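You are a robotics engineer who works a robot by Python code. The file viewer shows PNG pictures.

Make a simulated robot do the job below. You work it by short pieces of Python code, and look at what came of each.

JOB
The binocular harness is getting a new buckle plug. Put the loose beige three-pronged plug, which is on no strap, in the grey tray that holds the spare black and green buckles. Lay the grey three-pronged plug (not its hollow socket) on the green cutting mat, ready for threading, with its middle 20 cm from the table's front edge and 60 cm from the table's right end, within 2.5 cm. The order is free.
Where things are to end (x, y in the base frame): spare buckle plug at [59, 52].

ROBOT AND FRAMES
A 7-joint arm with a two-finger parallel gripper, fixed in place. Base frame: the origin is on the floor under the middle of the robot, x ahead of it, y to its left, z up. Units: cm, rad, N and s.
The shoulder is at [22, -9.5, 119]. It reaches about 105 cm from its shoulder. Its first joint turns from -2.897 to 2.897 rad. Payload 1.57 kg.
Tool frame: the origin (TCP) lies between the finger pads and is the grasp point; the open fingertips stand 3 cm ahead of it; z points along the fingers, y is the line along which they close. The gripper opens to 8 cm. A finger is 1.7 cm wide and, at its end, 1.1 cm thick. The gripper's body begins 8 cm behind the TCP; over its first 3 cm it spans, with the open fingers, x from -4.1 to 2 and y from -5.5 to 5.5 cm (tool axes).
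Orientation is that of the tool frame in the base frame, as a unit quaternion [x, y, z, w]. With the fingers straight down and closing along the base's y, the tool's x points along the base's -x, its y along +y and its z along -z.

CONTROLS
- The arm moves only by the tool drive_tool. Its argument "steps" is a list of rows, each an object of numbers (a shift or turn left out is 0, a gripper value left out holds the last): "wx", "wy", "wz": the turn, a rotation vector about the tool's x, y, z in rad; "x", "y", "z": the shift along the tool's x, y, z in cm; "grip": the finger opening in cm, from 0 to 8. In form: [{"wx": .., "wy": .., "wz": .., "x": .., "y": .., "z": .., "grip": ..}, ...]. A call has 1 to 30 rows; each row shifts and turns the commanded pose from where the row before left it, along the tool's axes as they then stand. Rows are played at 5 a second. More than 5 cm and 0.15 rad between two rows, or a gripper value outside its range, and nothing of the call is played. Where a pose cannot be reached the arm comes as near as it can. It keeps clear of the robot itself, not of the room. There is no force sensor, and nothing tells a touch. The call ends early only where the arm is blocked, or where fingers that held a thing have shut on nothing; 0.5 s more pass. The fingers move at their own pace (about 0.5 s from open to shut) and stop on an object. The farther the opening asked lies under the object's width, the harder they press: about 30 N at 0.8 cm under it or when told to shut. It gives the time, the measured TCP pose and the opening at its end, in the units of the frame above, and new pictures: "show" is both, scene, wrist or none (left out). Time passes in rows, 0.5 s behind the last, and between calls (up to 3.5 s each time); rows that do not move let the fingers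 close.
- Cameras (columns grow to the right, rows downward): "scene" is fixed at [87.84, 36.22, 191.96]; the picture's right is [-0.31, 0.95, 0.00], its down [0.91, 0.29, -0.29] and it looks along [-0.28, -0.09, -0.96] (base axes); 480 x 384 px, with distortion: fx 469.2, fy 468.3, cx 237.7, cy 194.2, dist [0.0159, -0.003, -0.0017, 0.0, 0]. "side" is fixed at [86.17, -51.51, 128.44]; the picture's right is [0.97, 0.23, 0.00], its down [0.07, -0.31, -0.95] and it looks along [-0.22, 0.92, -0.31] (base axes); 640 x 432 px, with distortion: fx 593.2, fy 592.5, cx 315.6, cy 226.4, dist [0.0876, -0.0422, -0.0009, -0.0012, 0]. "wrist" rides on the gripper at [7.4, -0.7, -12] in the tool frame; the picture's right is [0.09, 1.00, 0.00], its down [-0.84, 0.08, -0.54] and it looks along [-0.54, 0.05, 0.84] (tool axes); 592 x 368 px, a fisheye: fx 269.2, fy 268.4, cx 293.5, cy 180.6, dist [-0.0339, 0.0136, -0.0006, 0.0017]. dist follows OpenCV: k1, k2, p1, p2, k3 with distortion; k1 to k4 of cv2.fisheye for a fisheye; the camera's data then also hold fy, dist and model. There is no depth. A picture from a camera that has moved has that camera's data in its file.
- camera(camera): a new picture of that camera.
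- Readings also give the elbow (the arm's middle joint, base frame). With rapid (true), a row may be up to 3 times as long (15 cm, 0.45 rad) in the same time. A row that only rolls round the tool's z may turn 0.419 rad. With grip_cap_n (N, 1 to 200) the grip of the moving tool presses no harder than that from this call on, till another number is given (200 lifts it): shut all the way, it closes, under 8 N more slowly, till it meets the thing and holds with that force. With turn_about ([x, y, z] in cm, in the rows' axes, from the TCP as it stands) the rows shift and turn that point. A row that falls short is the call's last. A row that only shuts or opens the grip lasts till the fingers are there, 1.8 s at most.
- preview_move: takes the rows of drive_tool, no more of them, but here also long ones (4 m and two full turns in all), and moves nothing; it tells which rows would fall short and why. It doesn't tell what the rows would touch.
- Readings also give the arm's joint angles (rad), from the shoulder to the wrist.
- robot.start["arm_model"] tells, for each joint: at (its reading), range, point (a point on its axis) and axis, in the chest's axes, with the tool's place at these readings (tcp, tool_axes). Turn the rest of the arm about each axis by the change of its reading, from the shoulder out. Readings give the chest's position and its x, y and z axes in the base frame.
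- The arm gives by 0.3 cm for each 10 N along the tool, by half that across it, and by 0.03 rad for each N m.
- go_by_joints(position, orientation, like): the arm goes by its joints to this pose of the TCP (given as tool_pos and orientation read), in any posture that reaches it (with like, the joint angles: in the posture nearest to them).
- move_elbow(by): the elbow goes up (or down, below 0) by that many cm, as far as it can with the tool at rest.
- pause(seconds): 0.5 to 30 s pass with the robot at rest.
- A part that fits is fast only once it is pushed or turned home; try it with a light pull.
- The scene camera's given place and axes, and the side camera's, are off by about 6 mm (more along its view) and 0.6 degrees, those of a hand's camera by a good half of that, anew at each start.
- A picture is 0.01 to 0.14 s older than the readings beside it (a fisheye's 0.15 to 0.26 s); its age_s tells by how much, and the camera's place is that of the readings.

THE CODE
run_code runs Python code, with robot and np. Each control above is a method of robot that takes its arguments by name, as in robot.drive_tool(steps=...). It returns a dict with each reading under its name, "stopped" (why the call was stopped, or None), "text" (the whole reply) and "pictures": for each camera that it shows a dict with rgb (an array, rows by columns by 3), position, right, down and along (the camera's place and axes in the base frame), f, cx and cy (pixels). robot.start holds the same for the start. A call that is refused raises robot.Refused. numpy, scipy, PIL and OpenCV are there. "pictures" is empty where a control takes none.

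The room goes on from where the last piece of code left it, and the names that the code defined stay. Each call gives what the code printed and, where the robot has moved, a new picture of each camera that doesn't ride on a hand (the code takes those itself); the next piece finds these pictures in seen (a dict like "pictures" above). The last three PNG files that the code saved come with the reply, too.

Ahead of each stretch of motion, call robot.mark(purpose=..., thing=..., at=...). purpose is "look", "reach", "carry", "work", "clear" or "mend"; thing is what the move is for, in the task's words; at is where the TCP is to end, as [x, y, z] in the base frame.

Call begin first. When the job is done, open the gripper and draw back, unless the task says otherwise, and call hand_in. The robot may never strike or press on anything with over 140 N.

Request:
begin()

```text
The code runs in /workdir/runs/start0.
time_s: 0.0
tool_pos: [31.58, 46.15, 119.31]
orientation: [0.0, 1.0, 0.0, -0.001]
width: 7.99
joint angles: [-1.442, 0.401, -0.051, 1.686, -0.319, 1.241, 1.04]
elbow: [24.92, 10.94, 157.56]
chest position: [22.09, 0.07, 118.86]
chest axes: [[1.0, 0.0, -0.0007], [0.0, 1.0, -0.0005], [0.0007, 0.0005, 1.0]]
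at 0 s; pictures: scene, side
```

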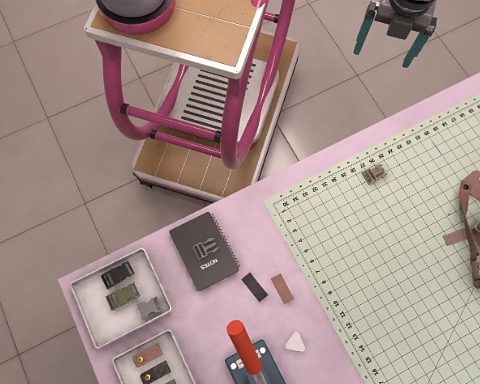

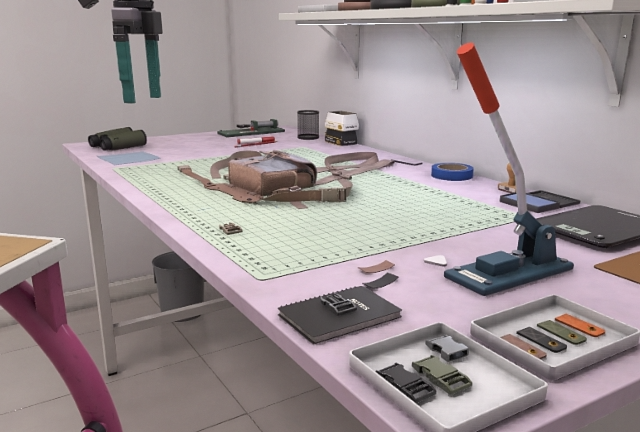

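```python
import cv2, json
from PIL import Image
print({k:v for k,v in robot.start.items() if k not in ('pictures',)})
P=robot.start['pictures']
for k,p in P.items():
    print(k,{a:b for a,b in p.items() if a!='rgb'})
w=robot.camera(camera='wrist')
print(w['text'])
W0=w['pictures']['wrist']
print({a:b for a,b in W0.items() if a!='rgb'})
def save(img,name,box=None,s=2):
    im=Image.fromarray(np.asarray(img).astype(np.uint8))
    if box: im=im.crop(box)
    im=im.resize((int(im.width*s),int(im.height*s)),Image.BICUBIC)
    im.save(name)
save(P['scene']['rgb'],'a.png',s=3)
save(P['side']['rgb'],'b.png',s=2.5)
save(W0['rgb'],'c.png',s=2.5)
```

```text
{'stopped': None, 'text': 'time_s: 0.0\ntool_pos: [31.58, 46.15, 119.31]\norientation: [0.0, 1.0, 0.0, -0.001]\nwidth: 7.99\njoint angles: [-1.442, 0.401, -0.051, 1.686, -0.319, 1.241, 1.04]\nelbow: [24.92, 10.94, 157.56]\nchest position: [22.09, 0.07, 118.86]\nchest axes: [[1.0, 0.0, -0.0007], [0.0, 1.0, -0.0005], [0.0007, 0.0005, 1.0]]', 'time_s': 0.0, 'tool_pos': [31.58, 46.15, 119.31], 'orientation': [0.0, 1.0, 0.0, -0.001], 'width': 7.99, 'joint angles': [-1.442, 0.401, -0.051, 1.686, -0.319, 1.241, 1.04], 'elbow': [24.92, 10.94, 157.56], 'chest position': [22.09, 0.07, 118.86], 'chest axes': [[1.0, 0.0, -0.0007], [0.0, 1.0, -0.0005], [0.0007, 0.0005, 1.0]], 'arm_model': {'at': [-1.44094, 0.40108, -0.05044, 1.68651, -0.32009, 1.24023, 1.03987], 'range': [[-2.86234, 2.86234], [-1.46608, 2.05949], [-2.56563, 2.56563], [0.03491, 2.56563], [-2.86234, 2.86234], [-2.86234, 2.86234], [-3.00197, 3.00197]], 'point': [[-0.07, -9.55, -14.94], [-0.08, -9.56, 0.06], [0.57, -4.52, 12.06], [2.78, 10.91, 38.5], [5.06, 23.44, 35.94], [9.32, 45.83, 23.02], [9.32, 45.84, 16.02]], 'axis': [[0.0007, 0.0005, -1.0], [-0.9916, 0.1295, -0.0006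], [0.05, 0.3867, 0.9209], [-0.9843, 0.1754, -0.0202], [0.1624, 0.8547, -0.4931], [-0.7466, 0.4385, -0.5003], [0.0004, 0.0004, -1.0]], 'slides': [False, False, False, False, False, False, False], 'tcp': [9.33, 45.84, 0.52], 'tool_axes': [[-1.0, -0.0002, -0.0004], [-0.0002, 1.0, 0.0004], [0.0004, 0.0004, -1.0]]}}
scene {'position': array([ 87.84,  36.22, 191.96]), 'right': array([-0.3078,  0.9514,  0.    ]), 'down': array([ 0.9094,  0.2942, -0.2939]), 'along': array([-0.2797, -0.0905, -0.9558]), 'f': 469.2, 'cx': 237.7, 'cy': 194.2, 'fy': 468.3, 'dist': array([ 0.0159, -0.003 , -0.0017,  0.    ,  0.    ]), 'model': 'radial', 'age_s': 0.041}
wrist {'position': array([ 24.3 ,  45.21, 131.37]), 'right': array([-0.0925,  0.9957, -0.001 ]), 'down': array([0.8366, 0.0782, 0.5423]), 'along': array([ 0.54  ,  0.0493, -0.8402]), 'f': 269.2, 'cx': 293.5, 'cy': 180.6, 'fy': 268.4, 'dist': array([-0.0339,  0.0136, -0.0006,  0.0017]), 'model': 'fisheye', 'age_s': 0.187}
side {'position': array([ 86.17, -51.51, 128.44]), 'right': array([0.9721, 0.2346, 0.    ]), 'down': array([ 0.0738, -0.306 , -0.9492]), 'along': array([-0.2227,  0.9227, -0.3148]), 'f': 593.2, 'cx': 315.6, 'cy': 226.4, 'fy': 592.5, 'dist': array([ 0.0876, -0.0422, -0.0009, -0.0012,  0.    ]), 'model': 'radial', 'age_s': 0.029}
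taken
{'position': array([ 24.3 ,  45.21, 131.37]), 'right': array([-0.0925,  0.9957, -0.001 ]), 'down': array([0.8366, 0.0782, 0.5423]), 'along': array([ 0.54  ,  0.0493, -0.8402]), 'f': 269.2, 'cx': 293.5, 'cy': 180.6, 'fy': 268.4, 'dist': array([-0.0339,  0.0136, -0.0006,  0.0017]), 'model': 'fisheye', 'age_s': 0.187}
at 0 s; pictures: a.png, b.png, c.png
```

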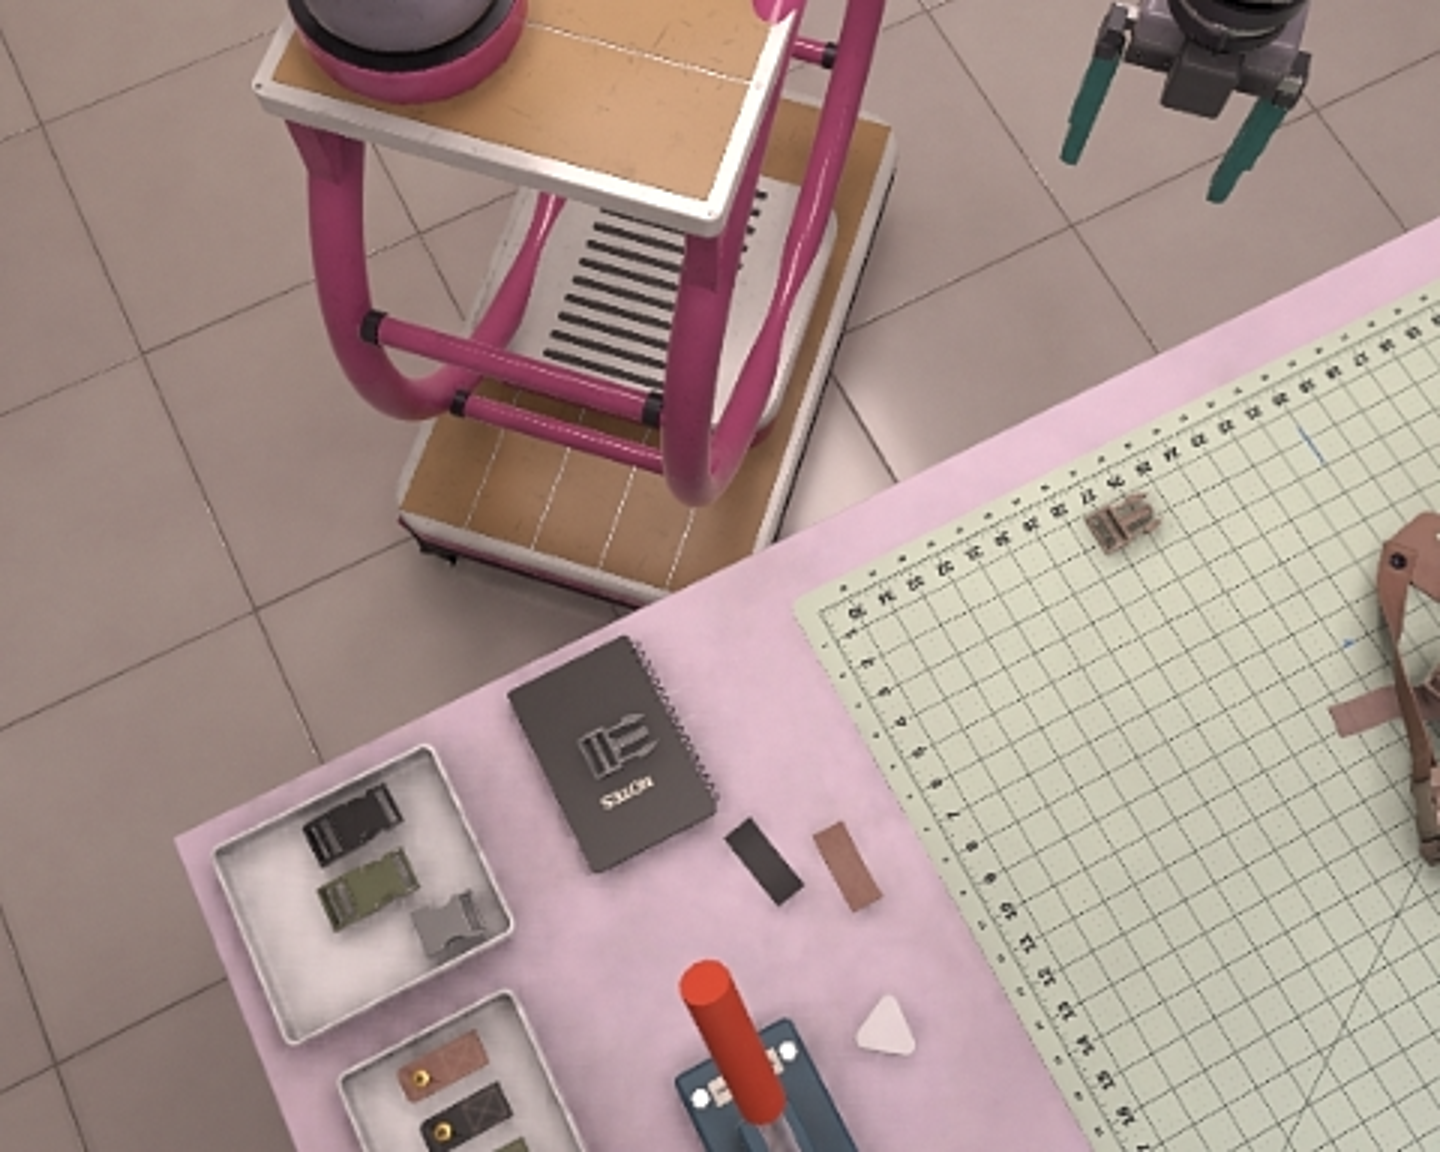

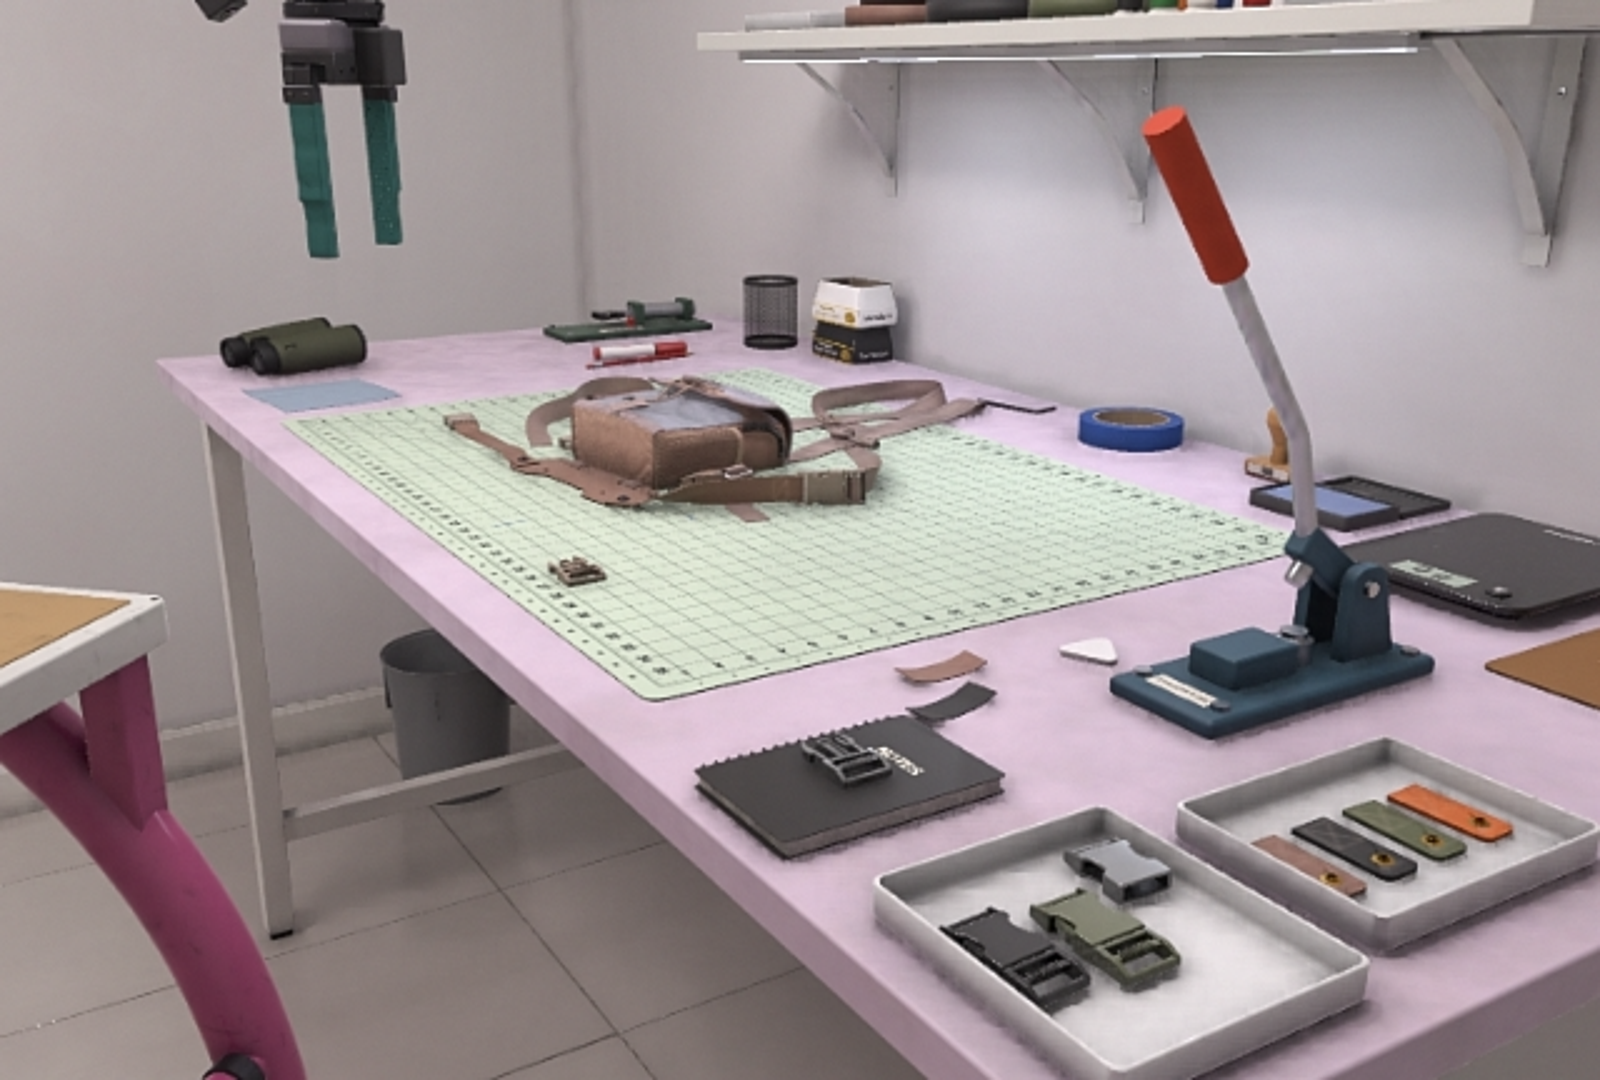

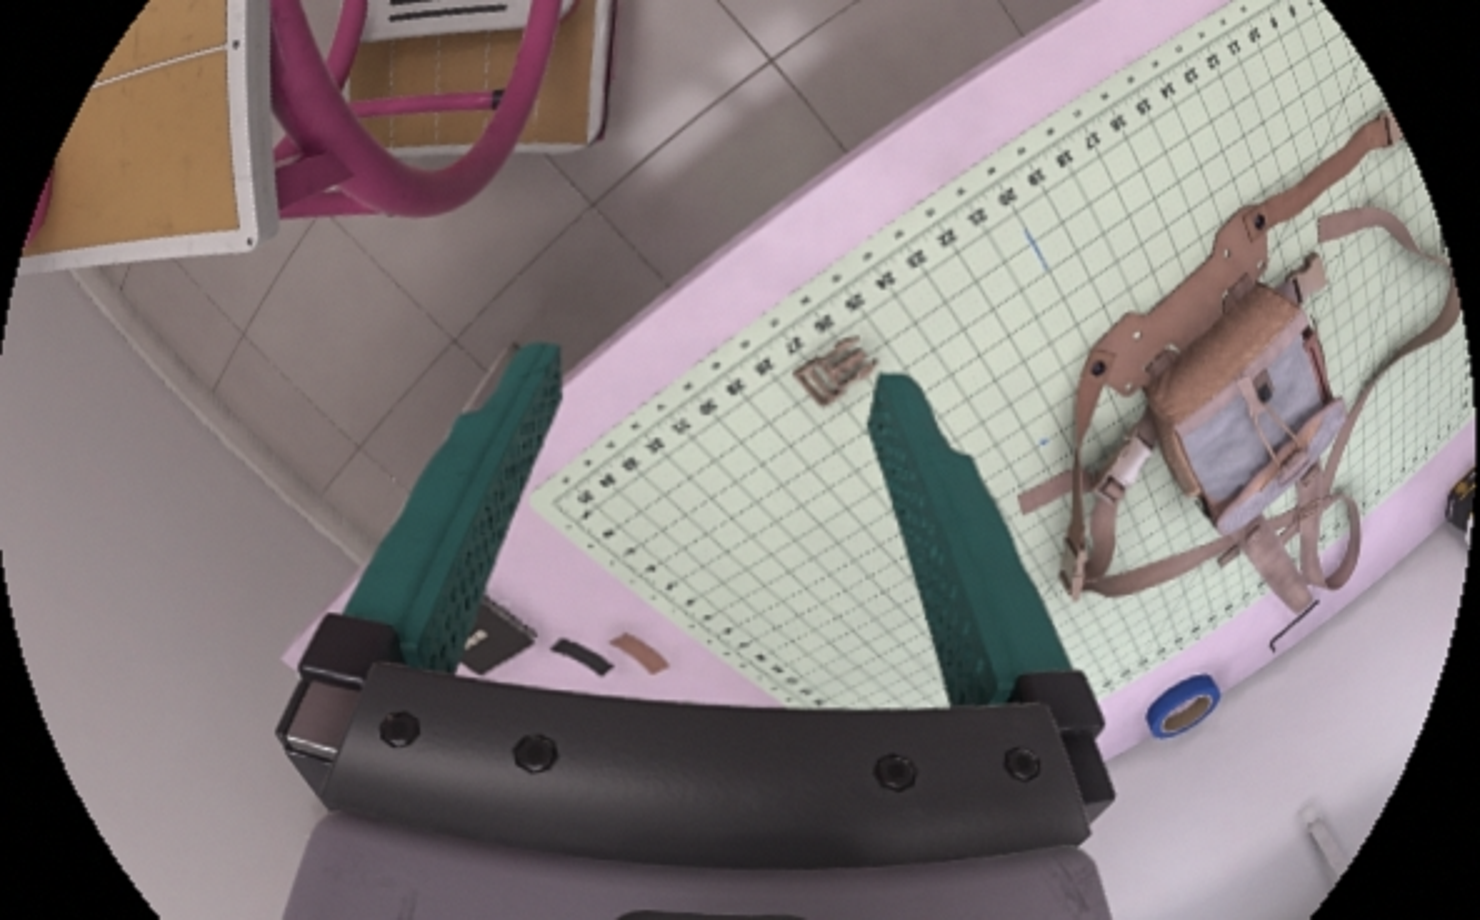

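```python
from scipy.spatial.transform import Rotation as Rot
from scipy.optimize import least_squares
def K(p): return np.array([[p['f'],0,p['cx']],[0,p['fy'],p['cy']],[0,0,1.]])
def Rm(p): return np.stack([p['right'],p['down'],p['along']],1)
def ray(p,uv):
    pt=np.array(uv,float).reshape(1,1,2)
    if p['model']=='fisheye': n=cv2.fisheye.undistortPoints(pt,K(p),np.array(p['dist'],float)).ravel()
    else: n=cv2.undistortPoints(pt,K(p),np.array(p['dist'],float)).ravel()
    d=Rm(p)@np.array([n[0],n[1],1]); return np.array(p['position'],float),d/np.linalg.norm(d)
def proj(p,X):
    X=np.array(X,float).reshape(-1,3); c=(X-p['position'])@Rm(p)
    if p['model']=='fisheye':
        r=np.hypot(c[:,0],c[:,1])+1e-12; th=np.arctan2(r,c[:,2]); k=p['dist']
        td=th*(1+k[0]*th**2+k[1]*th**4+k[2]*th**6+k[3]*th**8)
        return np.stack([p['f']*td*c[:,0]/r+p['cx'],p['fy']*td*c[:,1]/r+p['cy']],1)
    return cv2.projectPoints(c.reshape(-1,1,3),np.zeros(3),np.zeros(3),K(p),np.array(p['dist'],float))[0].reshape(-1,2)
def onz(p,uv,z):
    o,d=ray(p,uv); return o+d*(z-o[2])/d[2]
def tri(obs):
    A=np.zeros((3,3));b=np.zeros(3)
    rs=[ray(p,uv) for p,uv in obs]
    for o,d in rs:
        M=np.eye(3)-np.outer(d,d);A+=M;b+=M@o
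    X=np.linalg.solve(A,b)
    return X.round(2),[round(float(np.linalg.norm(np.cross(X-o,d))),2) for o,d in rs]
def un(uv,s,off=(0,0)): return ((uv[0]+.5)/s-.5+off[0],(uv[1]+.5)/s-.5+off[1])
SC,SD=P['scene'],P['side']
pts={'matcorner':((793,602),(652,701),(531,497)),
'beige':((1122,523),(578,570),(835,370)),
'grey':((618,745),(846,758),None),
'nb1':((508,694),(785,842),None),'nb2':((597,872),(1004,775),(478,673)),'nb3':((627,635),(697,772),None),
'tray1':((428,745),(876,880),None),'tray2':((513,930),(1102,809),None),'tray3':((292,1044),(1367,962),None),'tray4':((213,852),(1128,1072),None),
'chalk':((886,1028),(1092,650),None),'rivet':((421,1078),(1331,878),None),'redtop':((706,982),(1164,120),None),
'brownstrip':((848,866),(940,668),(640,653)),'blackstrip':((764,861),(952,704),(583,657)),'snap':((1398,560),(622,497),(1099,368))}
for k,(a,b,c) in pts.items():
    obs=[(SC,un(a,3)),(SD,un(b,2.5))]
    print(k,tri(obs), tri(obs+[(W0,un(c,2.5))]) if c else '')
save(SC['rgb'],'a.png',(345,145,405,200),16)
save(SC['rgb'],'b.png',(160,205,250,295),12)
save(SD['rgb'],'c.png',(270,270,410,350),9)
```

```text
matcorner (array([57.08, 32.59, 89.77]), [0.4, 0.4]) (array([57.02, 32.27, 89.81]), [0.61, 0.29, 0.46])
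beige (array([43.48, 54.67, 90.46]), [0.45, 0.45]) (array([43.5 , 54.27, 90.48]), [0.65, 0.39, 0.5])
grey (array([71.73, 23.81, 91.48]), [0.45, 0.45]) 
nb1 (array([70.45, 14.77, 90.79]), [0.52, 0.52]) 
nb2 (array([80.61, 25.31, 90.75]), [0.52, 0.52]) (array([80.44, 24.54, 90.89]), [1.07, 0.37, 0.98])
nb3 (array([63.56, 21.6 , 90.69]), [0.45, 0.45]) 
tray1 (array([75.9, 10.8, 91.6]), [0.51, 0.51]) 
tray2 (array([86.17, 21.18, 91.44]), [0.55, 0.55]) 
tray3 (array([97.83,  9.64, 91.45]), [0.54, 0.54]) 
tray4 (array([87.79, -0.74, 91.5 ]), [0.38, 0.38]) 
chalk (array([84.47, 47.74, 90.11]), [0.49, 0.49]) 
rivet (array([97.31, 18.56, 90.47]), [0.51, 0.51]) 
redtop (array([ 86.28,  35.42, 125.83]), [0.29, 0.29]) 
brownstrip (array([74.64, 42.13, 89.99]), [0.53, 0.53]) (array([74.61, 41.47, 90.16]), [0.9, 0.44, 0.72])
blackstrip (array([76.19, 36.32, 89.96]), [0.48, 0.48]) (array([76.14, 35.75, 90.12]), [0.82, 0.39, 0.65])
snap (array([40.04, 75.04, 90.75]), [0.55, 0.55]) (array([40.32, 74.42, 90.9 ]), [0.72, 0.62, 0.55])
at 0 s; pictures: a.png, b.png, c.png
```

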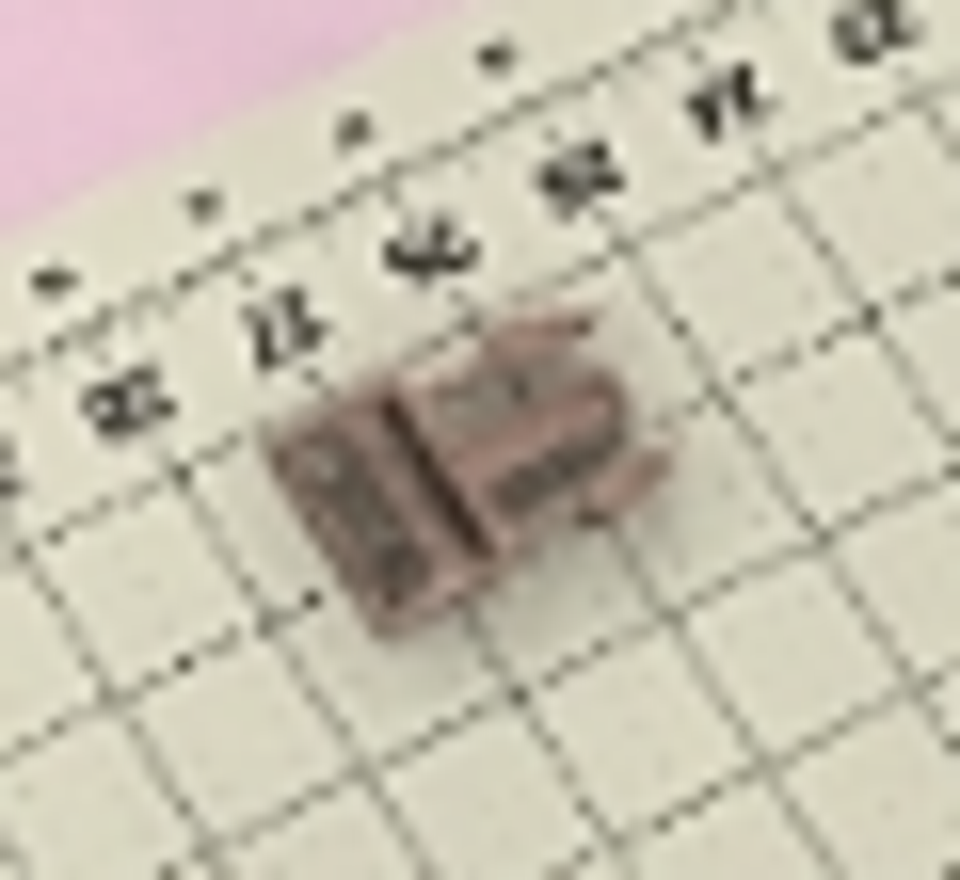

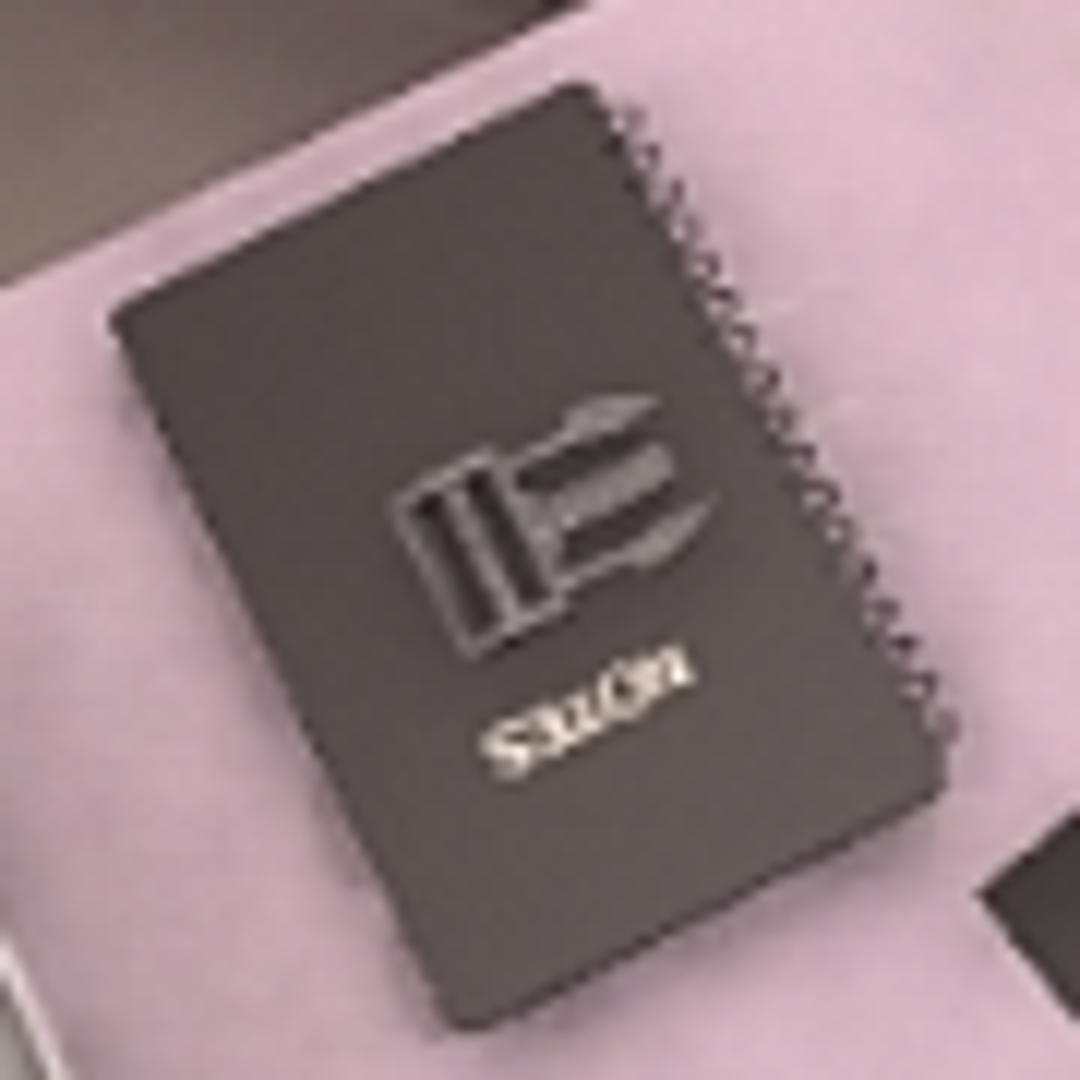

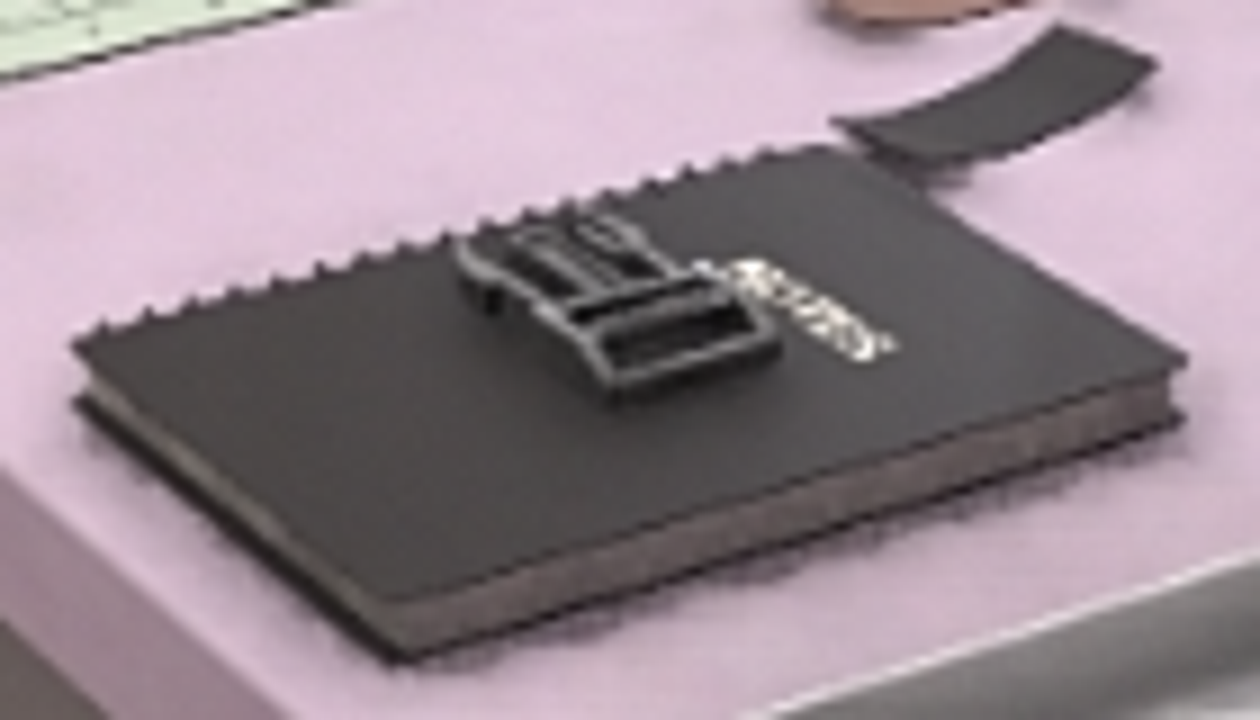

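```python
zt=89.7
c0=onz(SC,un((174,838),3),zt); e1=onz(SC,un((1439,217),3),zt); e2=onz(SC,un((297,1150),3),zt)
u=(e1-c0)/np.linalg.norm(e1-c0); v=(e2-c0)/np.linalg.norm(e2-c0)
print(c0,u,v,u@v, np.degrees(np.arctan2(u[1],u[0])))
vv=np.array([u[1],-u[0],0]); print('target',c0+60*u+20*vv)
def ortho(p,c,half,z,s=20):
    n=int(2*half*s); g=(np.arange(n)+.5)/s-half
    Y,X=np.meshgrid(g+c[1],g+c[0])   # right=+y, down=+x
    uv=proj(p,np.stack([X.ravel(),Y.ravel(),np.full(X.size,z)],1)).astype(np.float32)
    return cv2.remap(np.asarray(p['rgb']).astype(np.uint8),uv[:,0].reshape(n,n),uv[:,1].reshape(n,n),cv2.INTER_CUBIC)
def ticks(im,c,half,s,step=1):
    im=im.copy()
    for x in np.arange(np.ceil((c[0]-half)/step)*step,c[0]+half,step):
        r=int((x-c[0]+half)*s); cv2.putText(im,'%g'%x,(0,r+4),0,.4,(255,255,0),1)
        for y in np.arange(np.ceil((c[1]-half)/step)*step,c[1]+half,step):
            q=int((y-c[1]+half)*s); cv2.circle(im,(q,r),1,(255,0,0),-1)
    for y in np.arange(np.ceil((c[1]-half)/step)*step,c[1]+half,step):
        cv2.putText(im,'%g'%y,(int((y-c[1]+half)*s)-8,12),0,.4,(255,255,0),1)
    return im
c=(50,50)
save(np.hstack([ticks(ortho(p,c,20,90,15),c,20,15,5) for p in (SC,W0,SD)]),'a.png',s=1)
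c=(87,10)
save(np.hstack([ticks(ortho(p,c,14,90.3,25),c,14,25,2) for p in (SC,SD)]),'b.png',s=1)
save(SD['rgb'],'c.png',(205,210,255,245),20)
T=np.array(robot.start['tool_pos'])
for p,s in ((SC,3),(SD,2.5),(W0,2.5)):
    print((proj(p,[T+[0,-4.55,-3],T+[0,4.55,-3]])+.5)*s-.5)
```

```text
[88.11882778 -4.47395627 89.7       ] [-7.09506630e-01  7.04698760e-01  1.28476688e-16] [7.07801707e-01 7.06411172e-01 6.05475435e-16] -0.004382927244830167 135.1947875398582
target [59.64240519 51.99810192 89.7       ]
[[1076.07668172  142.84228554]
 [1220.82271678  181.83674575]]
[[329.46999074 257.42697923]
 [394.23558244 243.65797945]]
[[565.36682704 358.71640768]
 [920.43307602 388.7373578 ]]
at 0 s; pictures: a.png, b.png, c.png
```

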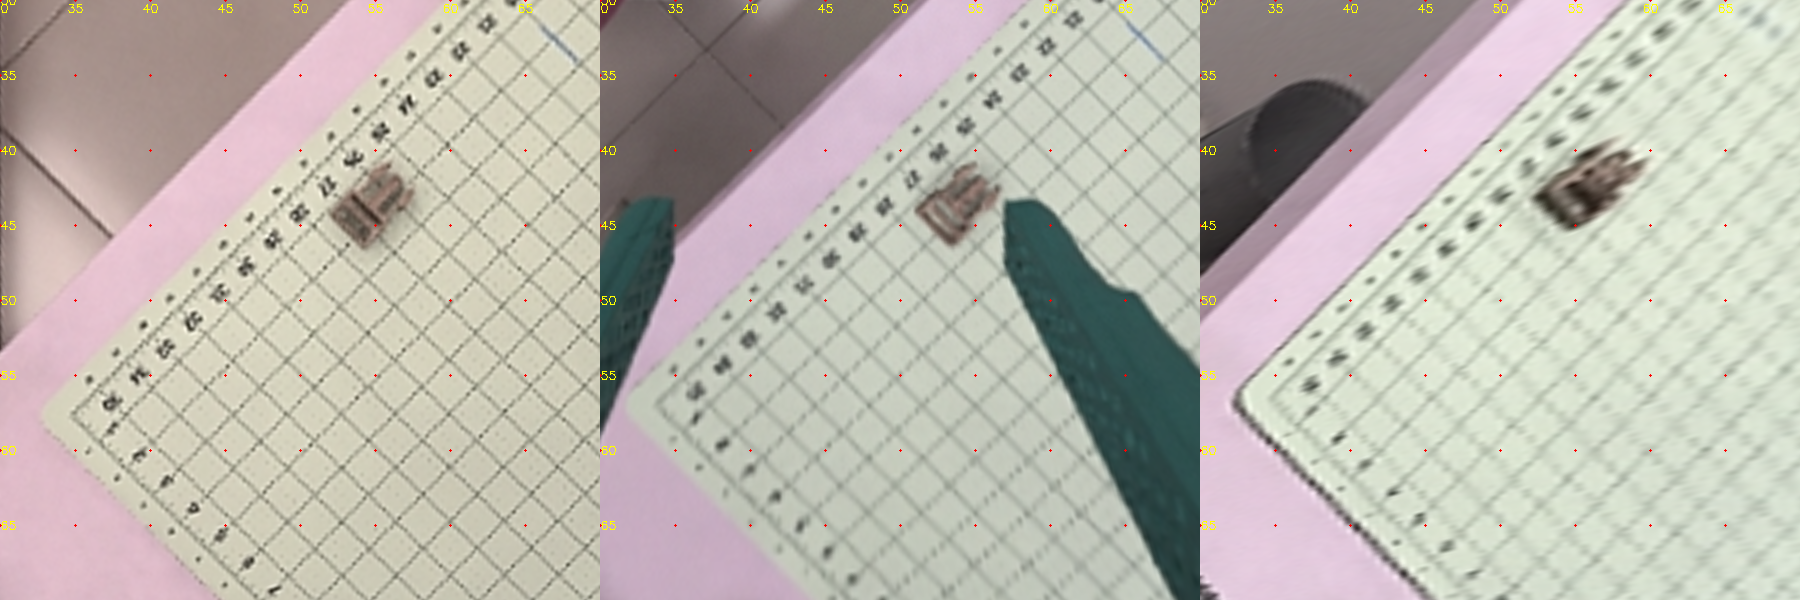

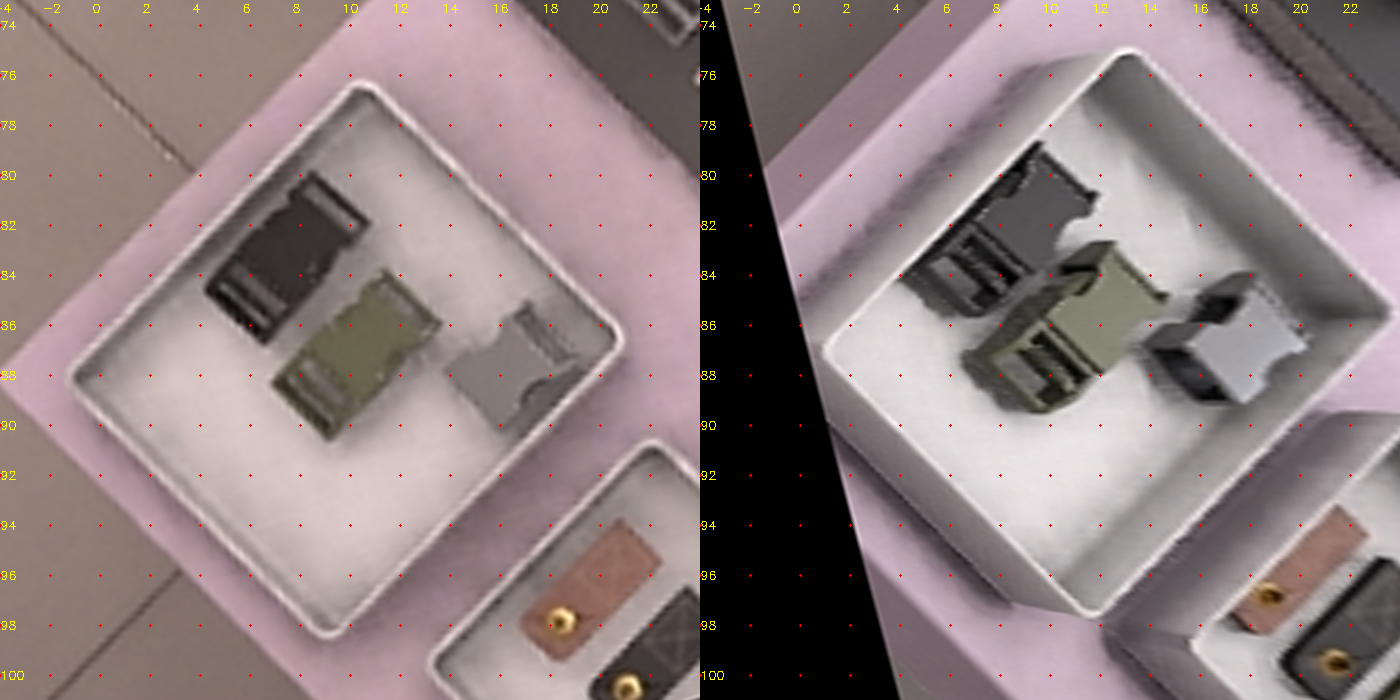

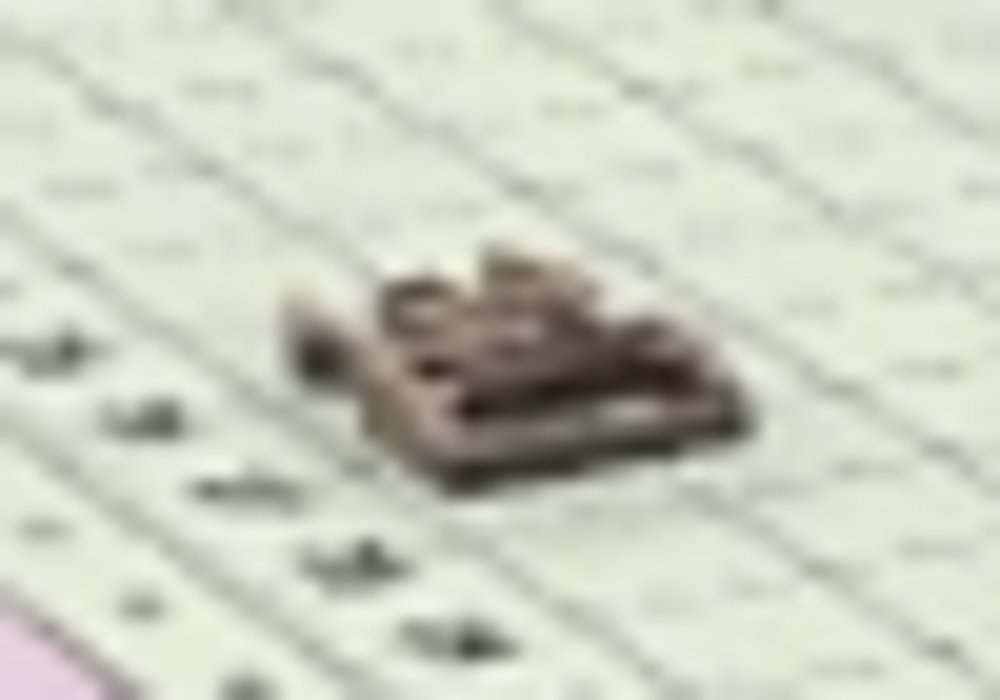

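```python
def plug(p,uvs,s,off,z):
    X=np.array([onz(p,un(a,s,off),z) for a in uvs]); b=X[:2].mean(0); t=X[2:].mean(0); d=t-b
    e=X[1]-X[0]
    print('base',b.round(2),'tip',t.round(2),'mid',((b+t)/2).round(2),'len %.2f w %.2f tipw %.2f'%(np.linalg.norm(d),np.linalg.norm(e),np.linalg.norm(X[3]-X[2])),'head %.1f edge %.1f'%(np.degrees(np.arctan2(d[1],d[0])),np.degrees(np.arctan2(e[1],e[0]))))
    return X
plug(SC,[(265,440),(385,640),(595,322),(672,455)],16,(345,145),90.5)
plug(SC,[(390,497),(472,660),(662,400),(716,497)],12,(160,205),91.6)
def Rdown(yaw):  # yaw in degrees about base z from the start orientation
    return Rot.from_euler('z',yaw,degrees=True)*Rot.from_quat([0,1,0,0])
cur={'p':np.array(robot.start['tool_pos'],float),'R':Rot.from_quat(robot.start['orientation']),'g':8.0}
def rows_from(poses,p0=None,R0=None):
    p=cur['p'] if p0 is None else p0; R=cur['R'] if R0 is None else R0; out=[]
    for q,S,g in poses:
        d=R.inv().apply(np.array(q)-p); w=(R.inv()*S).as_rotvec()
        r=dict(x=float(d[0]),y=float(d[1]),z=float(d[2]),wx=float(w[0]),wy=float(w[1]),wz=float(w[2]))
        if g is not None: r['grip']=float(g)
        out.append(r); p=np.array(q,float);R=S
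    return out
R45=Rdown(-45)
route=[([43.7,53.8,100],R45,None),([43.7,53.8,93.2],R45,None),([43.7,53.8,101],R45,None),([93,8,101],R45,None),([93,8,93.3],R45,None),([93,8,101],R45,None),([72,23.5,101],R45,None),([72,23.5,94],R45,None),([72,23.5,101],R45,None),([59,52,101],R45,None),([59,52,93.2],R45,None),([55,50,112],R45,None)]
print(robot.preview_move(steps=rows_from(route))['text'])
```

```text
base [45.6  53.06 90.5 ] tip [42.   56.73 90.5 ] mid [43.8  54.89 90.5 ] len 5.14 w 3.36 tipw 2.23 head 134.4 edge 43.9
base [73.86 22.12 91.6 ] tip [70.18 25.77 91.6 ] mid [72.02 23.95 91.6 ] len 5.18 w 3.34 tipw 2.04 head 135.2 edge 45.6
every row is in reach
at 0 s; pictures: scene, side
```

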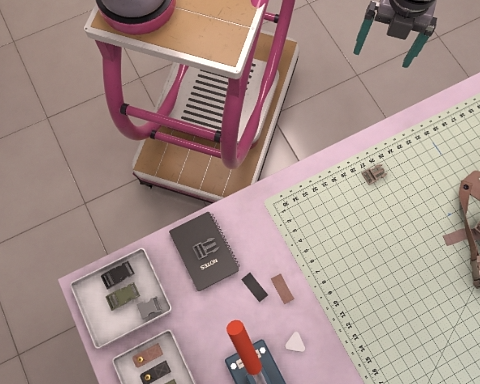

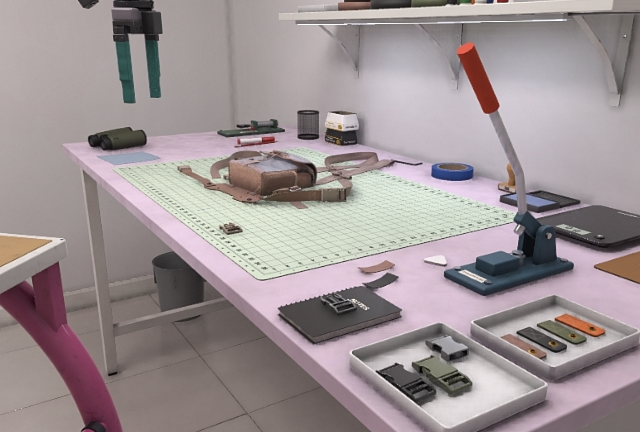

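```python
from scipy.spatial.transform import Slerp
from scipy.special import comb
def path(ctrl,R1=None,g1=None,vmax=3.6,n=None,gspan=(0,1),rspan=(0,1)):
    C=np.array([cur['p']]+[np.array(c,float) for c in ctrl]); m=len(C)-1
    t=np.linspace(0,1,400); B=sum(comb(m,i)*(t**i*(1-t)**(m-i))[:,None]*C[i] for i in range(m+1))
    s=np.r_[0,np.cumsum(np.linalg.norm(np.diff(B,axis=0),axis=1))]; L=s[-1]
    R1=cur['R'] if R1 is None else R1; ang=(cur['R'].inv()*R1).magnitude()
    if n is None: n=int(max(3,np.ceil(L*1.34/vmax),np.ceil(ang*1.34/0.13/(rspan[1]-rspan[0]))))
    tt=np.linspace(0,1,1001); vel=np.minimum(1,np.minimum(tt,1-tt)/.25); vel=.5-.5*np.cos(np.pi*vel); cs=np.cumsum(vel); cs/=cs[-1]
    sl=Slerp([0,1],Rot.concatenate([cur['R'],R1])); out=[]
    for k in range(1,n+1):
        f=float(np.interp(k/n,tt,cs)); q=np.array([np.interp(f*L,s,B[:,j]) for j in range(3)])
        g=None if g1 is None else cur['g']+(g1-cur['g'])*np.clip((f-gspan[0])/(gspan[1]-gspan[0]),0,1)
        out.append((q,sl(np.clip((f-rspan[0])/(rspan[1]-rspan[0]),0,1)),g))
    return out
LOG=[]
def go(poses,show='wrist',**kw):
    r=robot.drive_tool(steps=rows_from(poses),show=show,**kw)
    cur['p']=np.array(poses[-1][0],float); cur['R']=poses[-1][1]
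    gs=[g for _,_,g in poses if g is not None]
    if gs: cur['g']=gs[-1]
    print(r['text']); print('stopped',r['stopped'],'cmd',cur['p'].round(2),'rot err',(cur['R'].inv()*Rot.from_quat(r['orientation'])).as_rotvec().round(3))
    LOG.append(r); return r
robot.mark(purpose='reach',thing='loose beige three-pronged plug',at=[44.4,53.4,93.1])
r=go(path([[44.4,53.4,110],[44.4,53.4,99]],Rdown(-45.5),5.5))
W1=r['pictures']['wrist']; save(W1['rgb'],'a.png',s=2.5)
```

```text
time_s: 3.2
tool_pos: [44.26, 53.26, 98.96]
orientation: [0.385, 0.923, -0.001, -0.001]
width: 5.51
joint angles: [-1.361, 0.86, -0.208, 1.461, -0.049, 0.984, 1.609]
elbow: [30.08, 24.97, 144.4]
joints allow a turn about the tool's z of: [2.793, -5.236]
chest position: [22.1, 0.11, 118.86]
chest axes: [[1.0, 0.0, -0.0008], [0.0, 1.0, -0.0009], [0.0008, 0.0009, 1.0]]
stopped None cmd [44.4 53.4 99. ] rot err [ 0.003  0.001 -0.004]
at 3 s; pictures: scene, side, a.png
```

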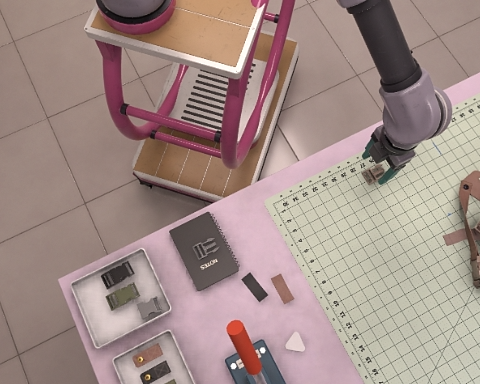

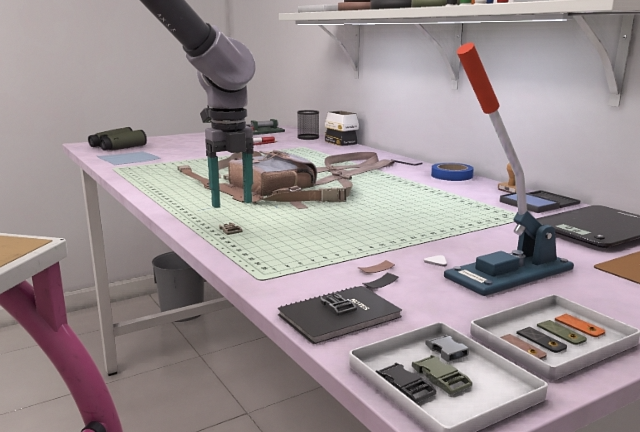

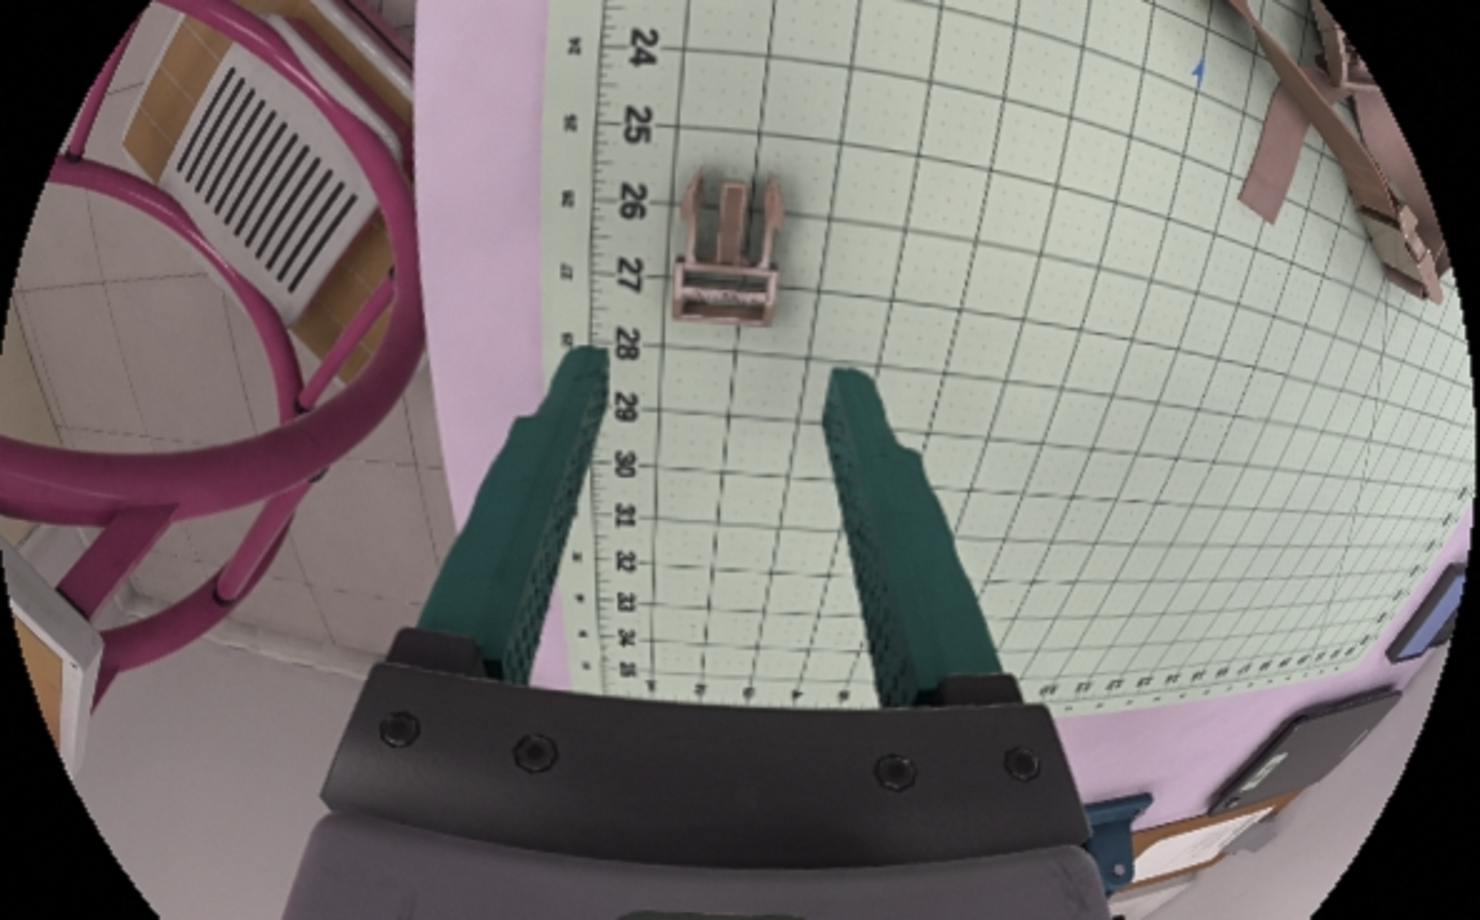

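```python
from scipy.ndimage import map_coordinates, gaussian_filter
man=[((24,1),(683,48)),((24,2),(768,52)),((24,3),(855,60)),((25,1),(677,126)),((25,2),(760,131)),((25,3),(845,139)),((28,1),(663,346)),((28,2),(737,351)),((29,1),(660,409)),((29,2),(731,414)),((29,3),(802,420)),((26,4),(916,225)),((27,4),(897,297))]
def G(g,ij):
    ij=np.array(ij,float).reshape(-1,2); a=g[3]; uu=np.array([np.cos(a),np.sin(a),0]); v_=np.array([np.sin(a),-np.cos(a),0])
    return np.array(g[:3])+np.outer(-(ij[:,0]-27)*g[4],uu)+np.outer((ij[:,1]-2)*g[5],v_)
s=least_squares(lambda x:(proj(W1,G([*x,2.54,2.54],[m[0] for m in man]))-np.array([un(m[1],2.5) for m in man])).ravel(),[44,54,90,np.radians(135)])
print(s.x,np.abs(s.fun).max())
g0=np.r_[s.x,2.54,2.54]
def adj(p,d):
    q=dict(p); R=Rm(p); U,_,Vt=np.linalg.svd(R); R=U@Vt
    q['position']=np.array(p['position'])+R@np.array(d[:3]); R2=R@Rot.from_rotvec(d[3:]).as_matrix()
    q['right'],q['down'],q['along']=R2.T; return q
def detect(p,g,irange,jrange,win=.3):
    rgb=np.asarray(p['rgb']).astype(float); gray=rgb.mean(2); H,Wd=gray.shape; out=[]
    o=np.linspace(-win,win,41); al=np.linspace(.22,.78,12)
    for i in irange:
        for j in jrange:
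            for kind in (0,1):
                if kind==0: ij=np.stack(np.meshgrid(i+o,j+al,indexing='ij'),-1)
                else: ij=np.stack(np.meshgrid(j+o,i+al,indexing='ij')[::-1],-1)
                uv=proj(p,G(g,ij.reshape(-1,2)))
                if uv.min()<2 or uv[:,0].max()>Wd-3 or uv[:,1].max()>H-3: continue
                val=map_coordinates(gray,[uv[:,1],uv[:,0]],order=1).reshape(41,12)
                gr=map_coordinates(rgb[...,1]-rgb[...,2],[uv[:,1],uv[:,0]],order=1)
                pr=val.mean(1); bg=np.percentile(pr,80)
                if bg<150 or min(val[0].min(),val[-1].min())<.8*bg or np.percentile(gr,15)<4: continue
                k=pr.argmin()
                if k<5 or k>35 or bg-pr[k]<8: continue
                wv=np.clip(bg-pr-.4*(bg-pr[k]),0,None); c=(wv*o).sum()/wv.sum()
                c0_=np.array([i,j+.5]) if kind==0 else np.array([i+.5,j]); dn=np.array([1,0]) if kind==0 else np.array([0,1])
                a,b=proj(p,G(g,[c0_+c*dn,c0_+c*dn+.1*dn[::-1]])); t=(b-a)/np.linalg.norm(b-a)
                out.append([*c0_,*a,-t[1],t[0]])
    return np.array(out)
def res(p,g,D): return ((proj(p,G(g,D[:,:2]))-D[:,2:4])*D[:,4:6]).sum(1)
def fitone(p,g,d0=np.zeros(6),stages=None):
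    d=np.array(d0,float)
    for ir,jr,win in stages or [(range(23,32),range(1,6),.42),(range(20,34),range(1,9),.35),(range(14,34),range(1,14),.3),(range(14,34),range(1,16),.3)]:
        D=detect(adj(p,d),g,ir,jr,win)
        s=least_squares(lambda x:np.r_[res(adj(p,x),g,D)/.2,x[:3]/1,x[3:]/.02],d,loss='soft_l1'); d=s.x
    rr=res(adj(p,d),g,D); print(len(D),'rms',np.median(np.abs(rr))*1.48,d.round(4))
    return D[np.abs(rr)<.6],d
D1,d1=fitone(W1,g0); D0,d0=fitone(W0,g0); Ds,ds=fitone(SC,g0,[-.8,-.3,0,0,0,0])
def joint(ws,fix=None):
    def f(x):
        g=x[:6]; out=[]
        for k,(p,D) in enumerate(ws):
            e=x[18+6*k:24+6*k]
            out+= [res(adj(p,x[6:12]+e),g,D)/.3,e[:3]/.05,e[3:]/.0015]
        out+=[res(adj(SC,x[12:18]),g,Ds)/.3,x[6:9]/.3,x[9:12]/.005,x[12:15]/.6,x[15:18]/.01]
        if fix: out+=[(g[4:6]-fix)/.0005]
        return np.concatenate(out)
    s=least_squares(f,np.r_[g0,np.zeros(6),ds,np.zeros(6*len(ws))],x_scale='jac')
    sd=np.sqrt(np.diag(np.linalg.inv(s.jac.T@s.jac)))
    print('cost',s.cost,'\ngrid',s.x[:6].round(3),sd[:6].round(3),'\nwrist',s.x[6:12].round(4),sd[6:12].round(4),'\nscene',s.x[12:18].round(4))
    return s.x
x=joint([(W0,D0),(W1,D1)]); x2=joint([(W0,D0),(W1,D1)],2.54)
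save(W1['rgb'],'a.png',(200,50,380,200),7)
save(seen['side']['rgb'],'b.png',(195,170,275,245),13)
S1=dict(seen)
```

```text
[44.09013787 53.69597234 90.15750459  2.35638237] 2.619823390560043
260 rms 0.06652516703968106 [-0.0546 -0.1302 -0.2977 -0.007   0.0081 -0.004 ]
300 rms 0.14119162660858045 [-0.1153 -0.4954 -0.7351 -0.0047  0.009  -0.0045]
358 rms 0.04391990063293129 [-0.6082  0.0359  0.3559  0.0123  0.0017  0.0042]
cost 67.33566275644985 
grid [44.36  54.22  90.343  2.352  2.521  2.522] [0.125 0.119 0.31  0.004 0.008 0.009] 
wrist [ 0.5267 -0.1815 -0.3684 -0.0055  0.0062 -0.0008] [0.135  0.195  0.2337 0.0011 0.0024 0.0035] 
scene [-0.0185  0.1794  0.8157  0.0119  0.0019  0.0083]
cost 70.4389314801954 
grid [44.341 54.365 90.021  2.352  2.54   2.54 ] [0.126 0.094 0.271 0.004 0.    0.   ] 
wrist [ 0.6219 -0.3692 -0.3782 -0.0056  0.0062 -0.0009] [0.1275 0.1724 0.2335 0.0011 0.0024 0.0035] 
scene [-0.1666  0.3446  0.3714  0.0119  0.0026  0.008 ]
at 3 s; pictures: a.png, b.png
```

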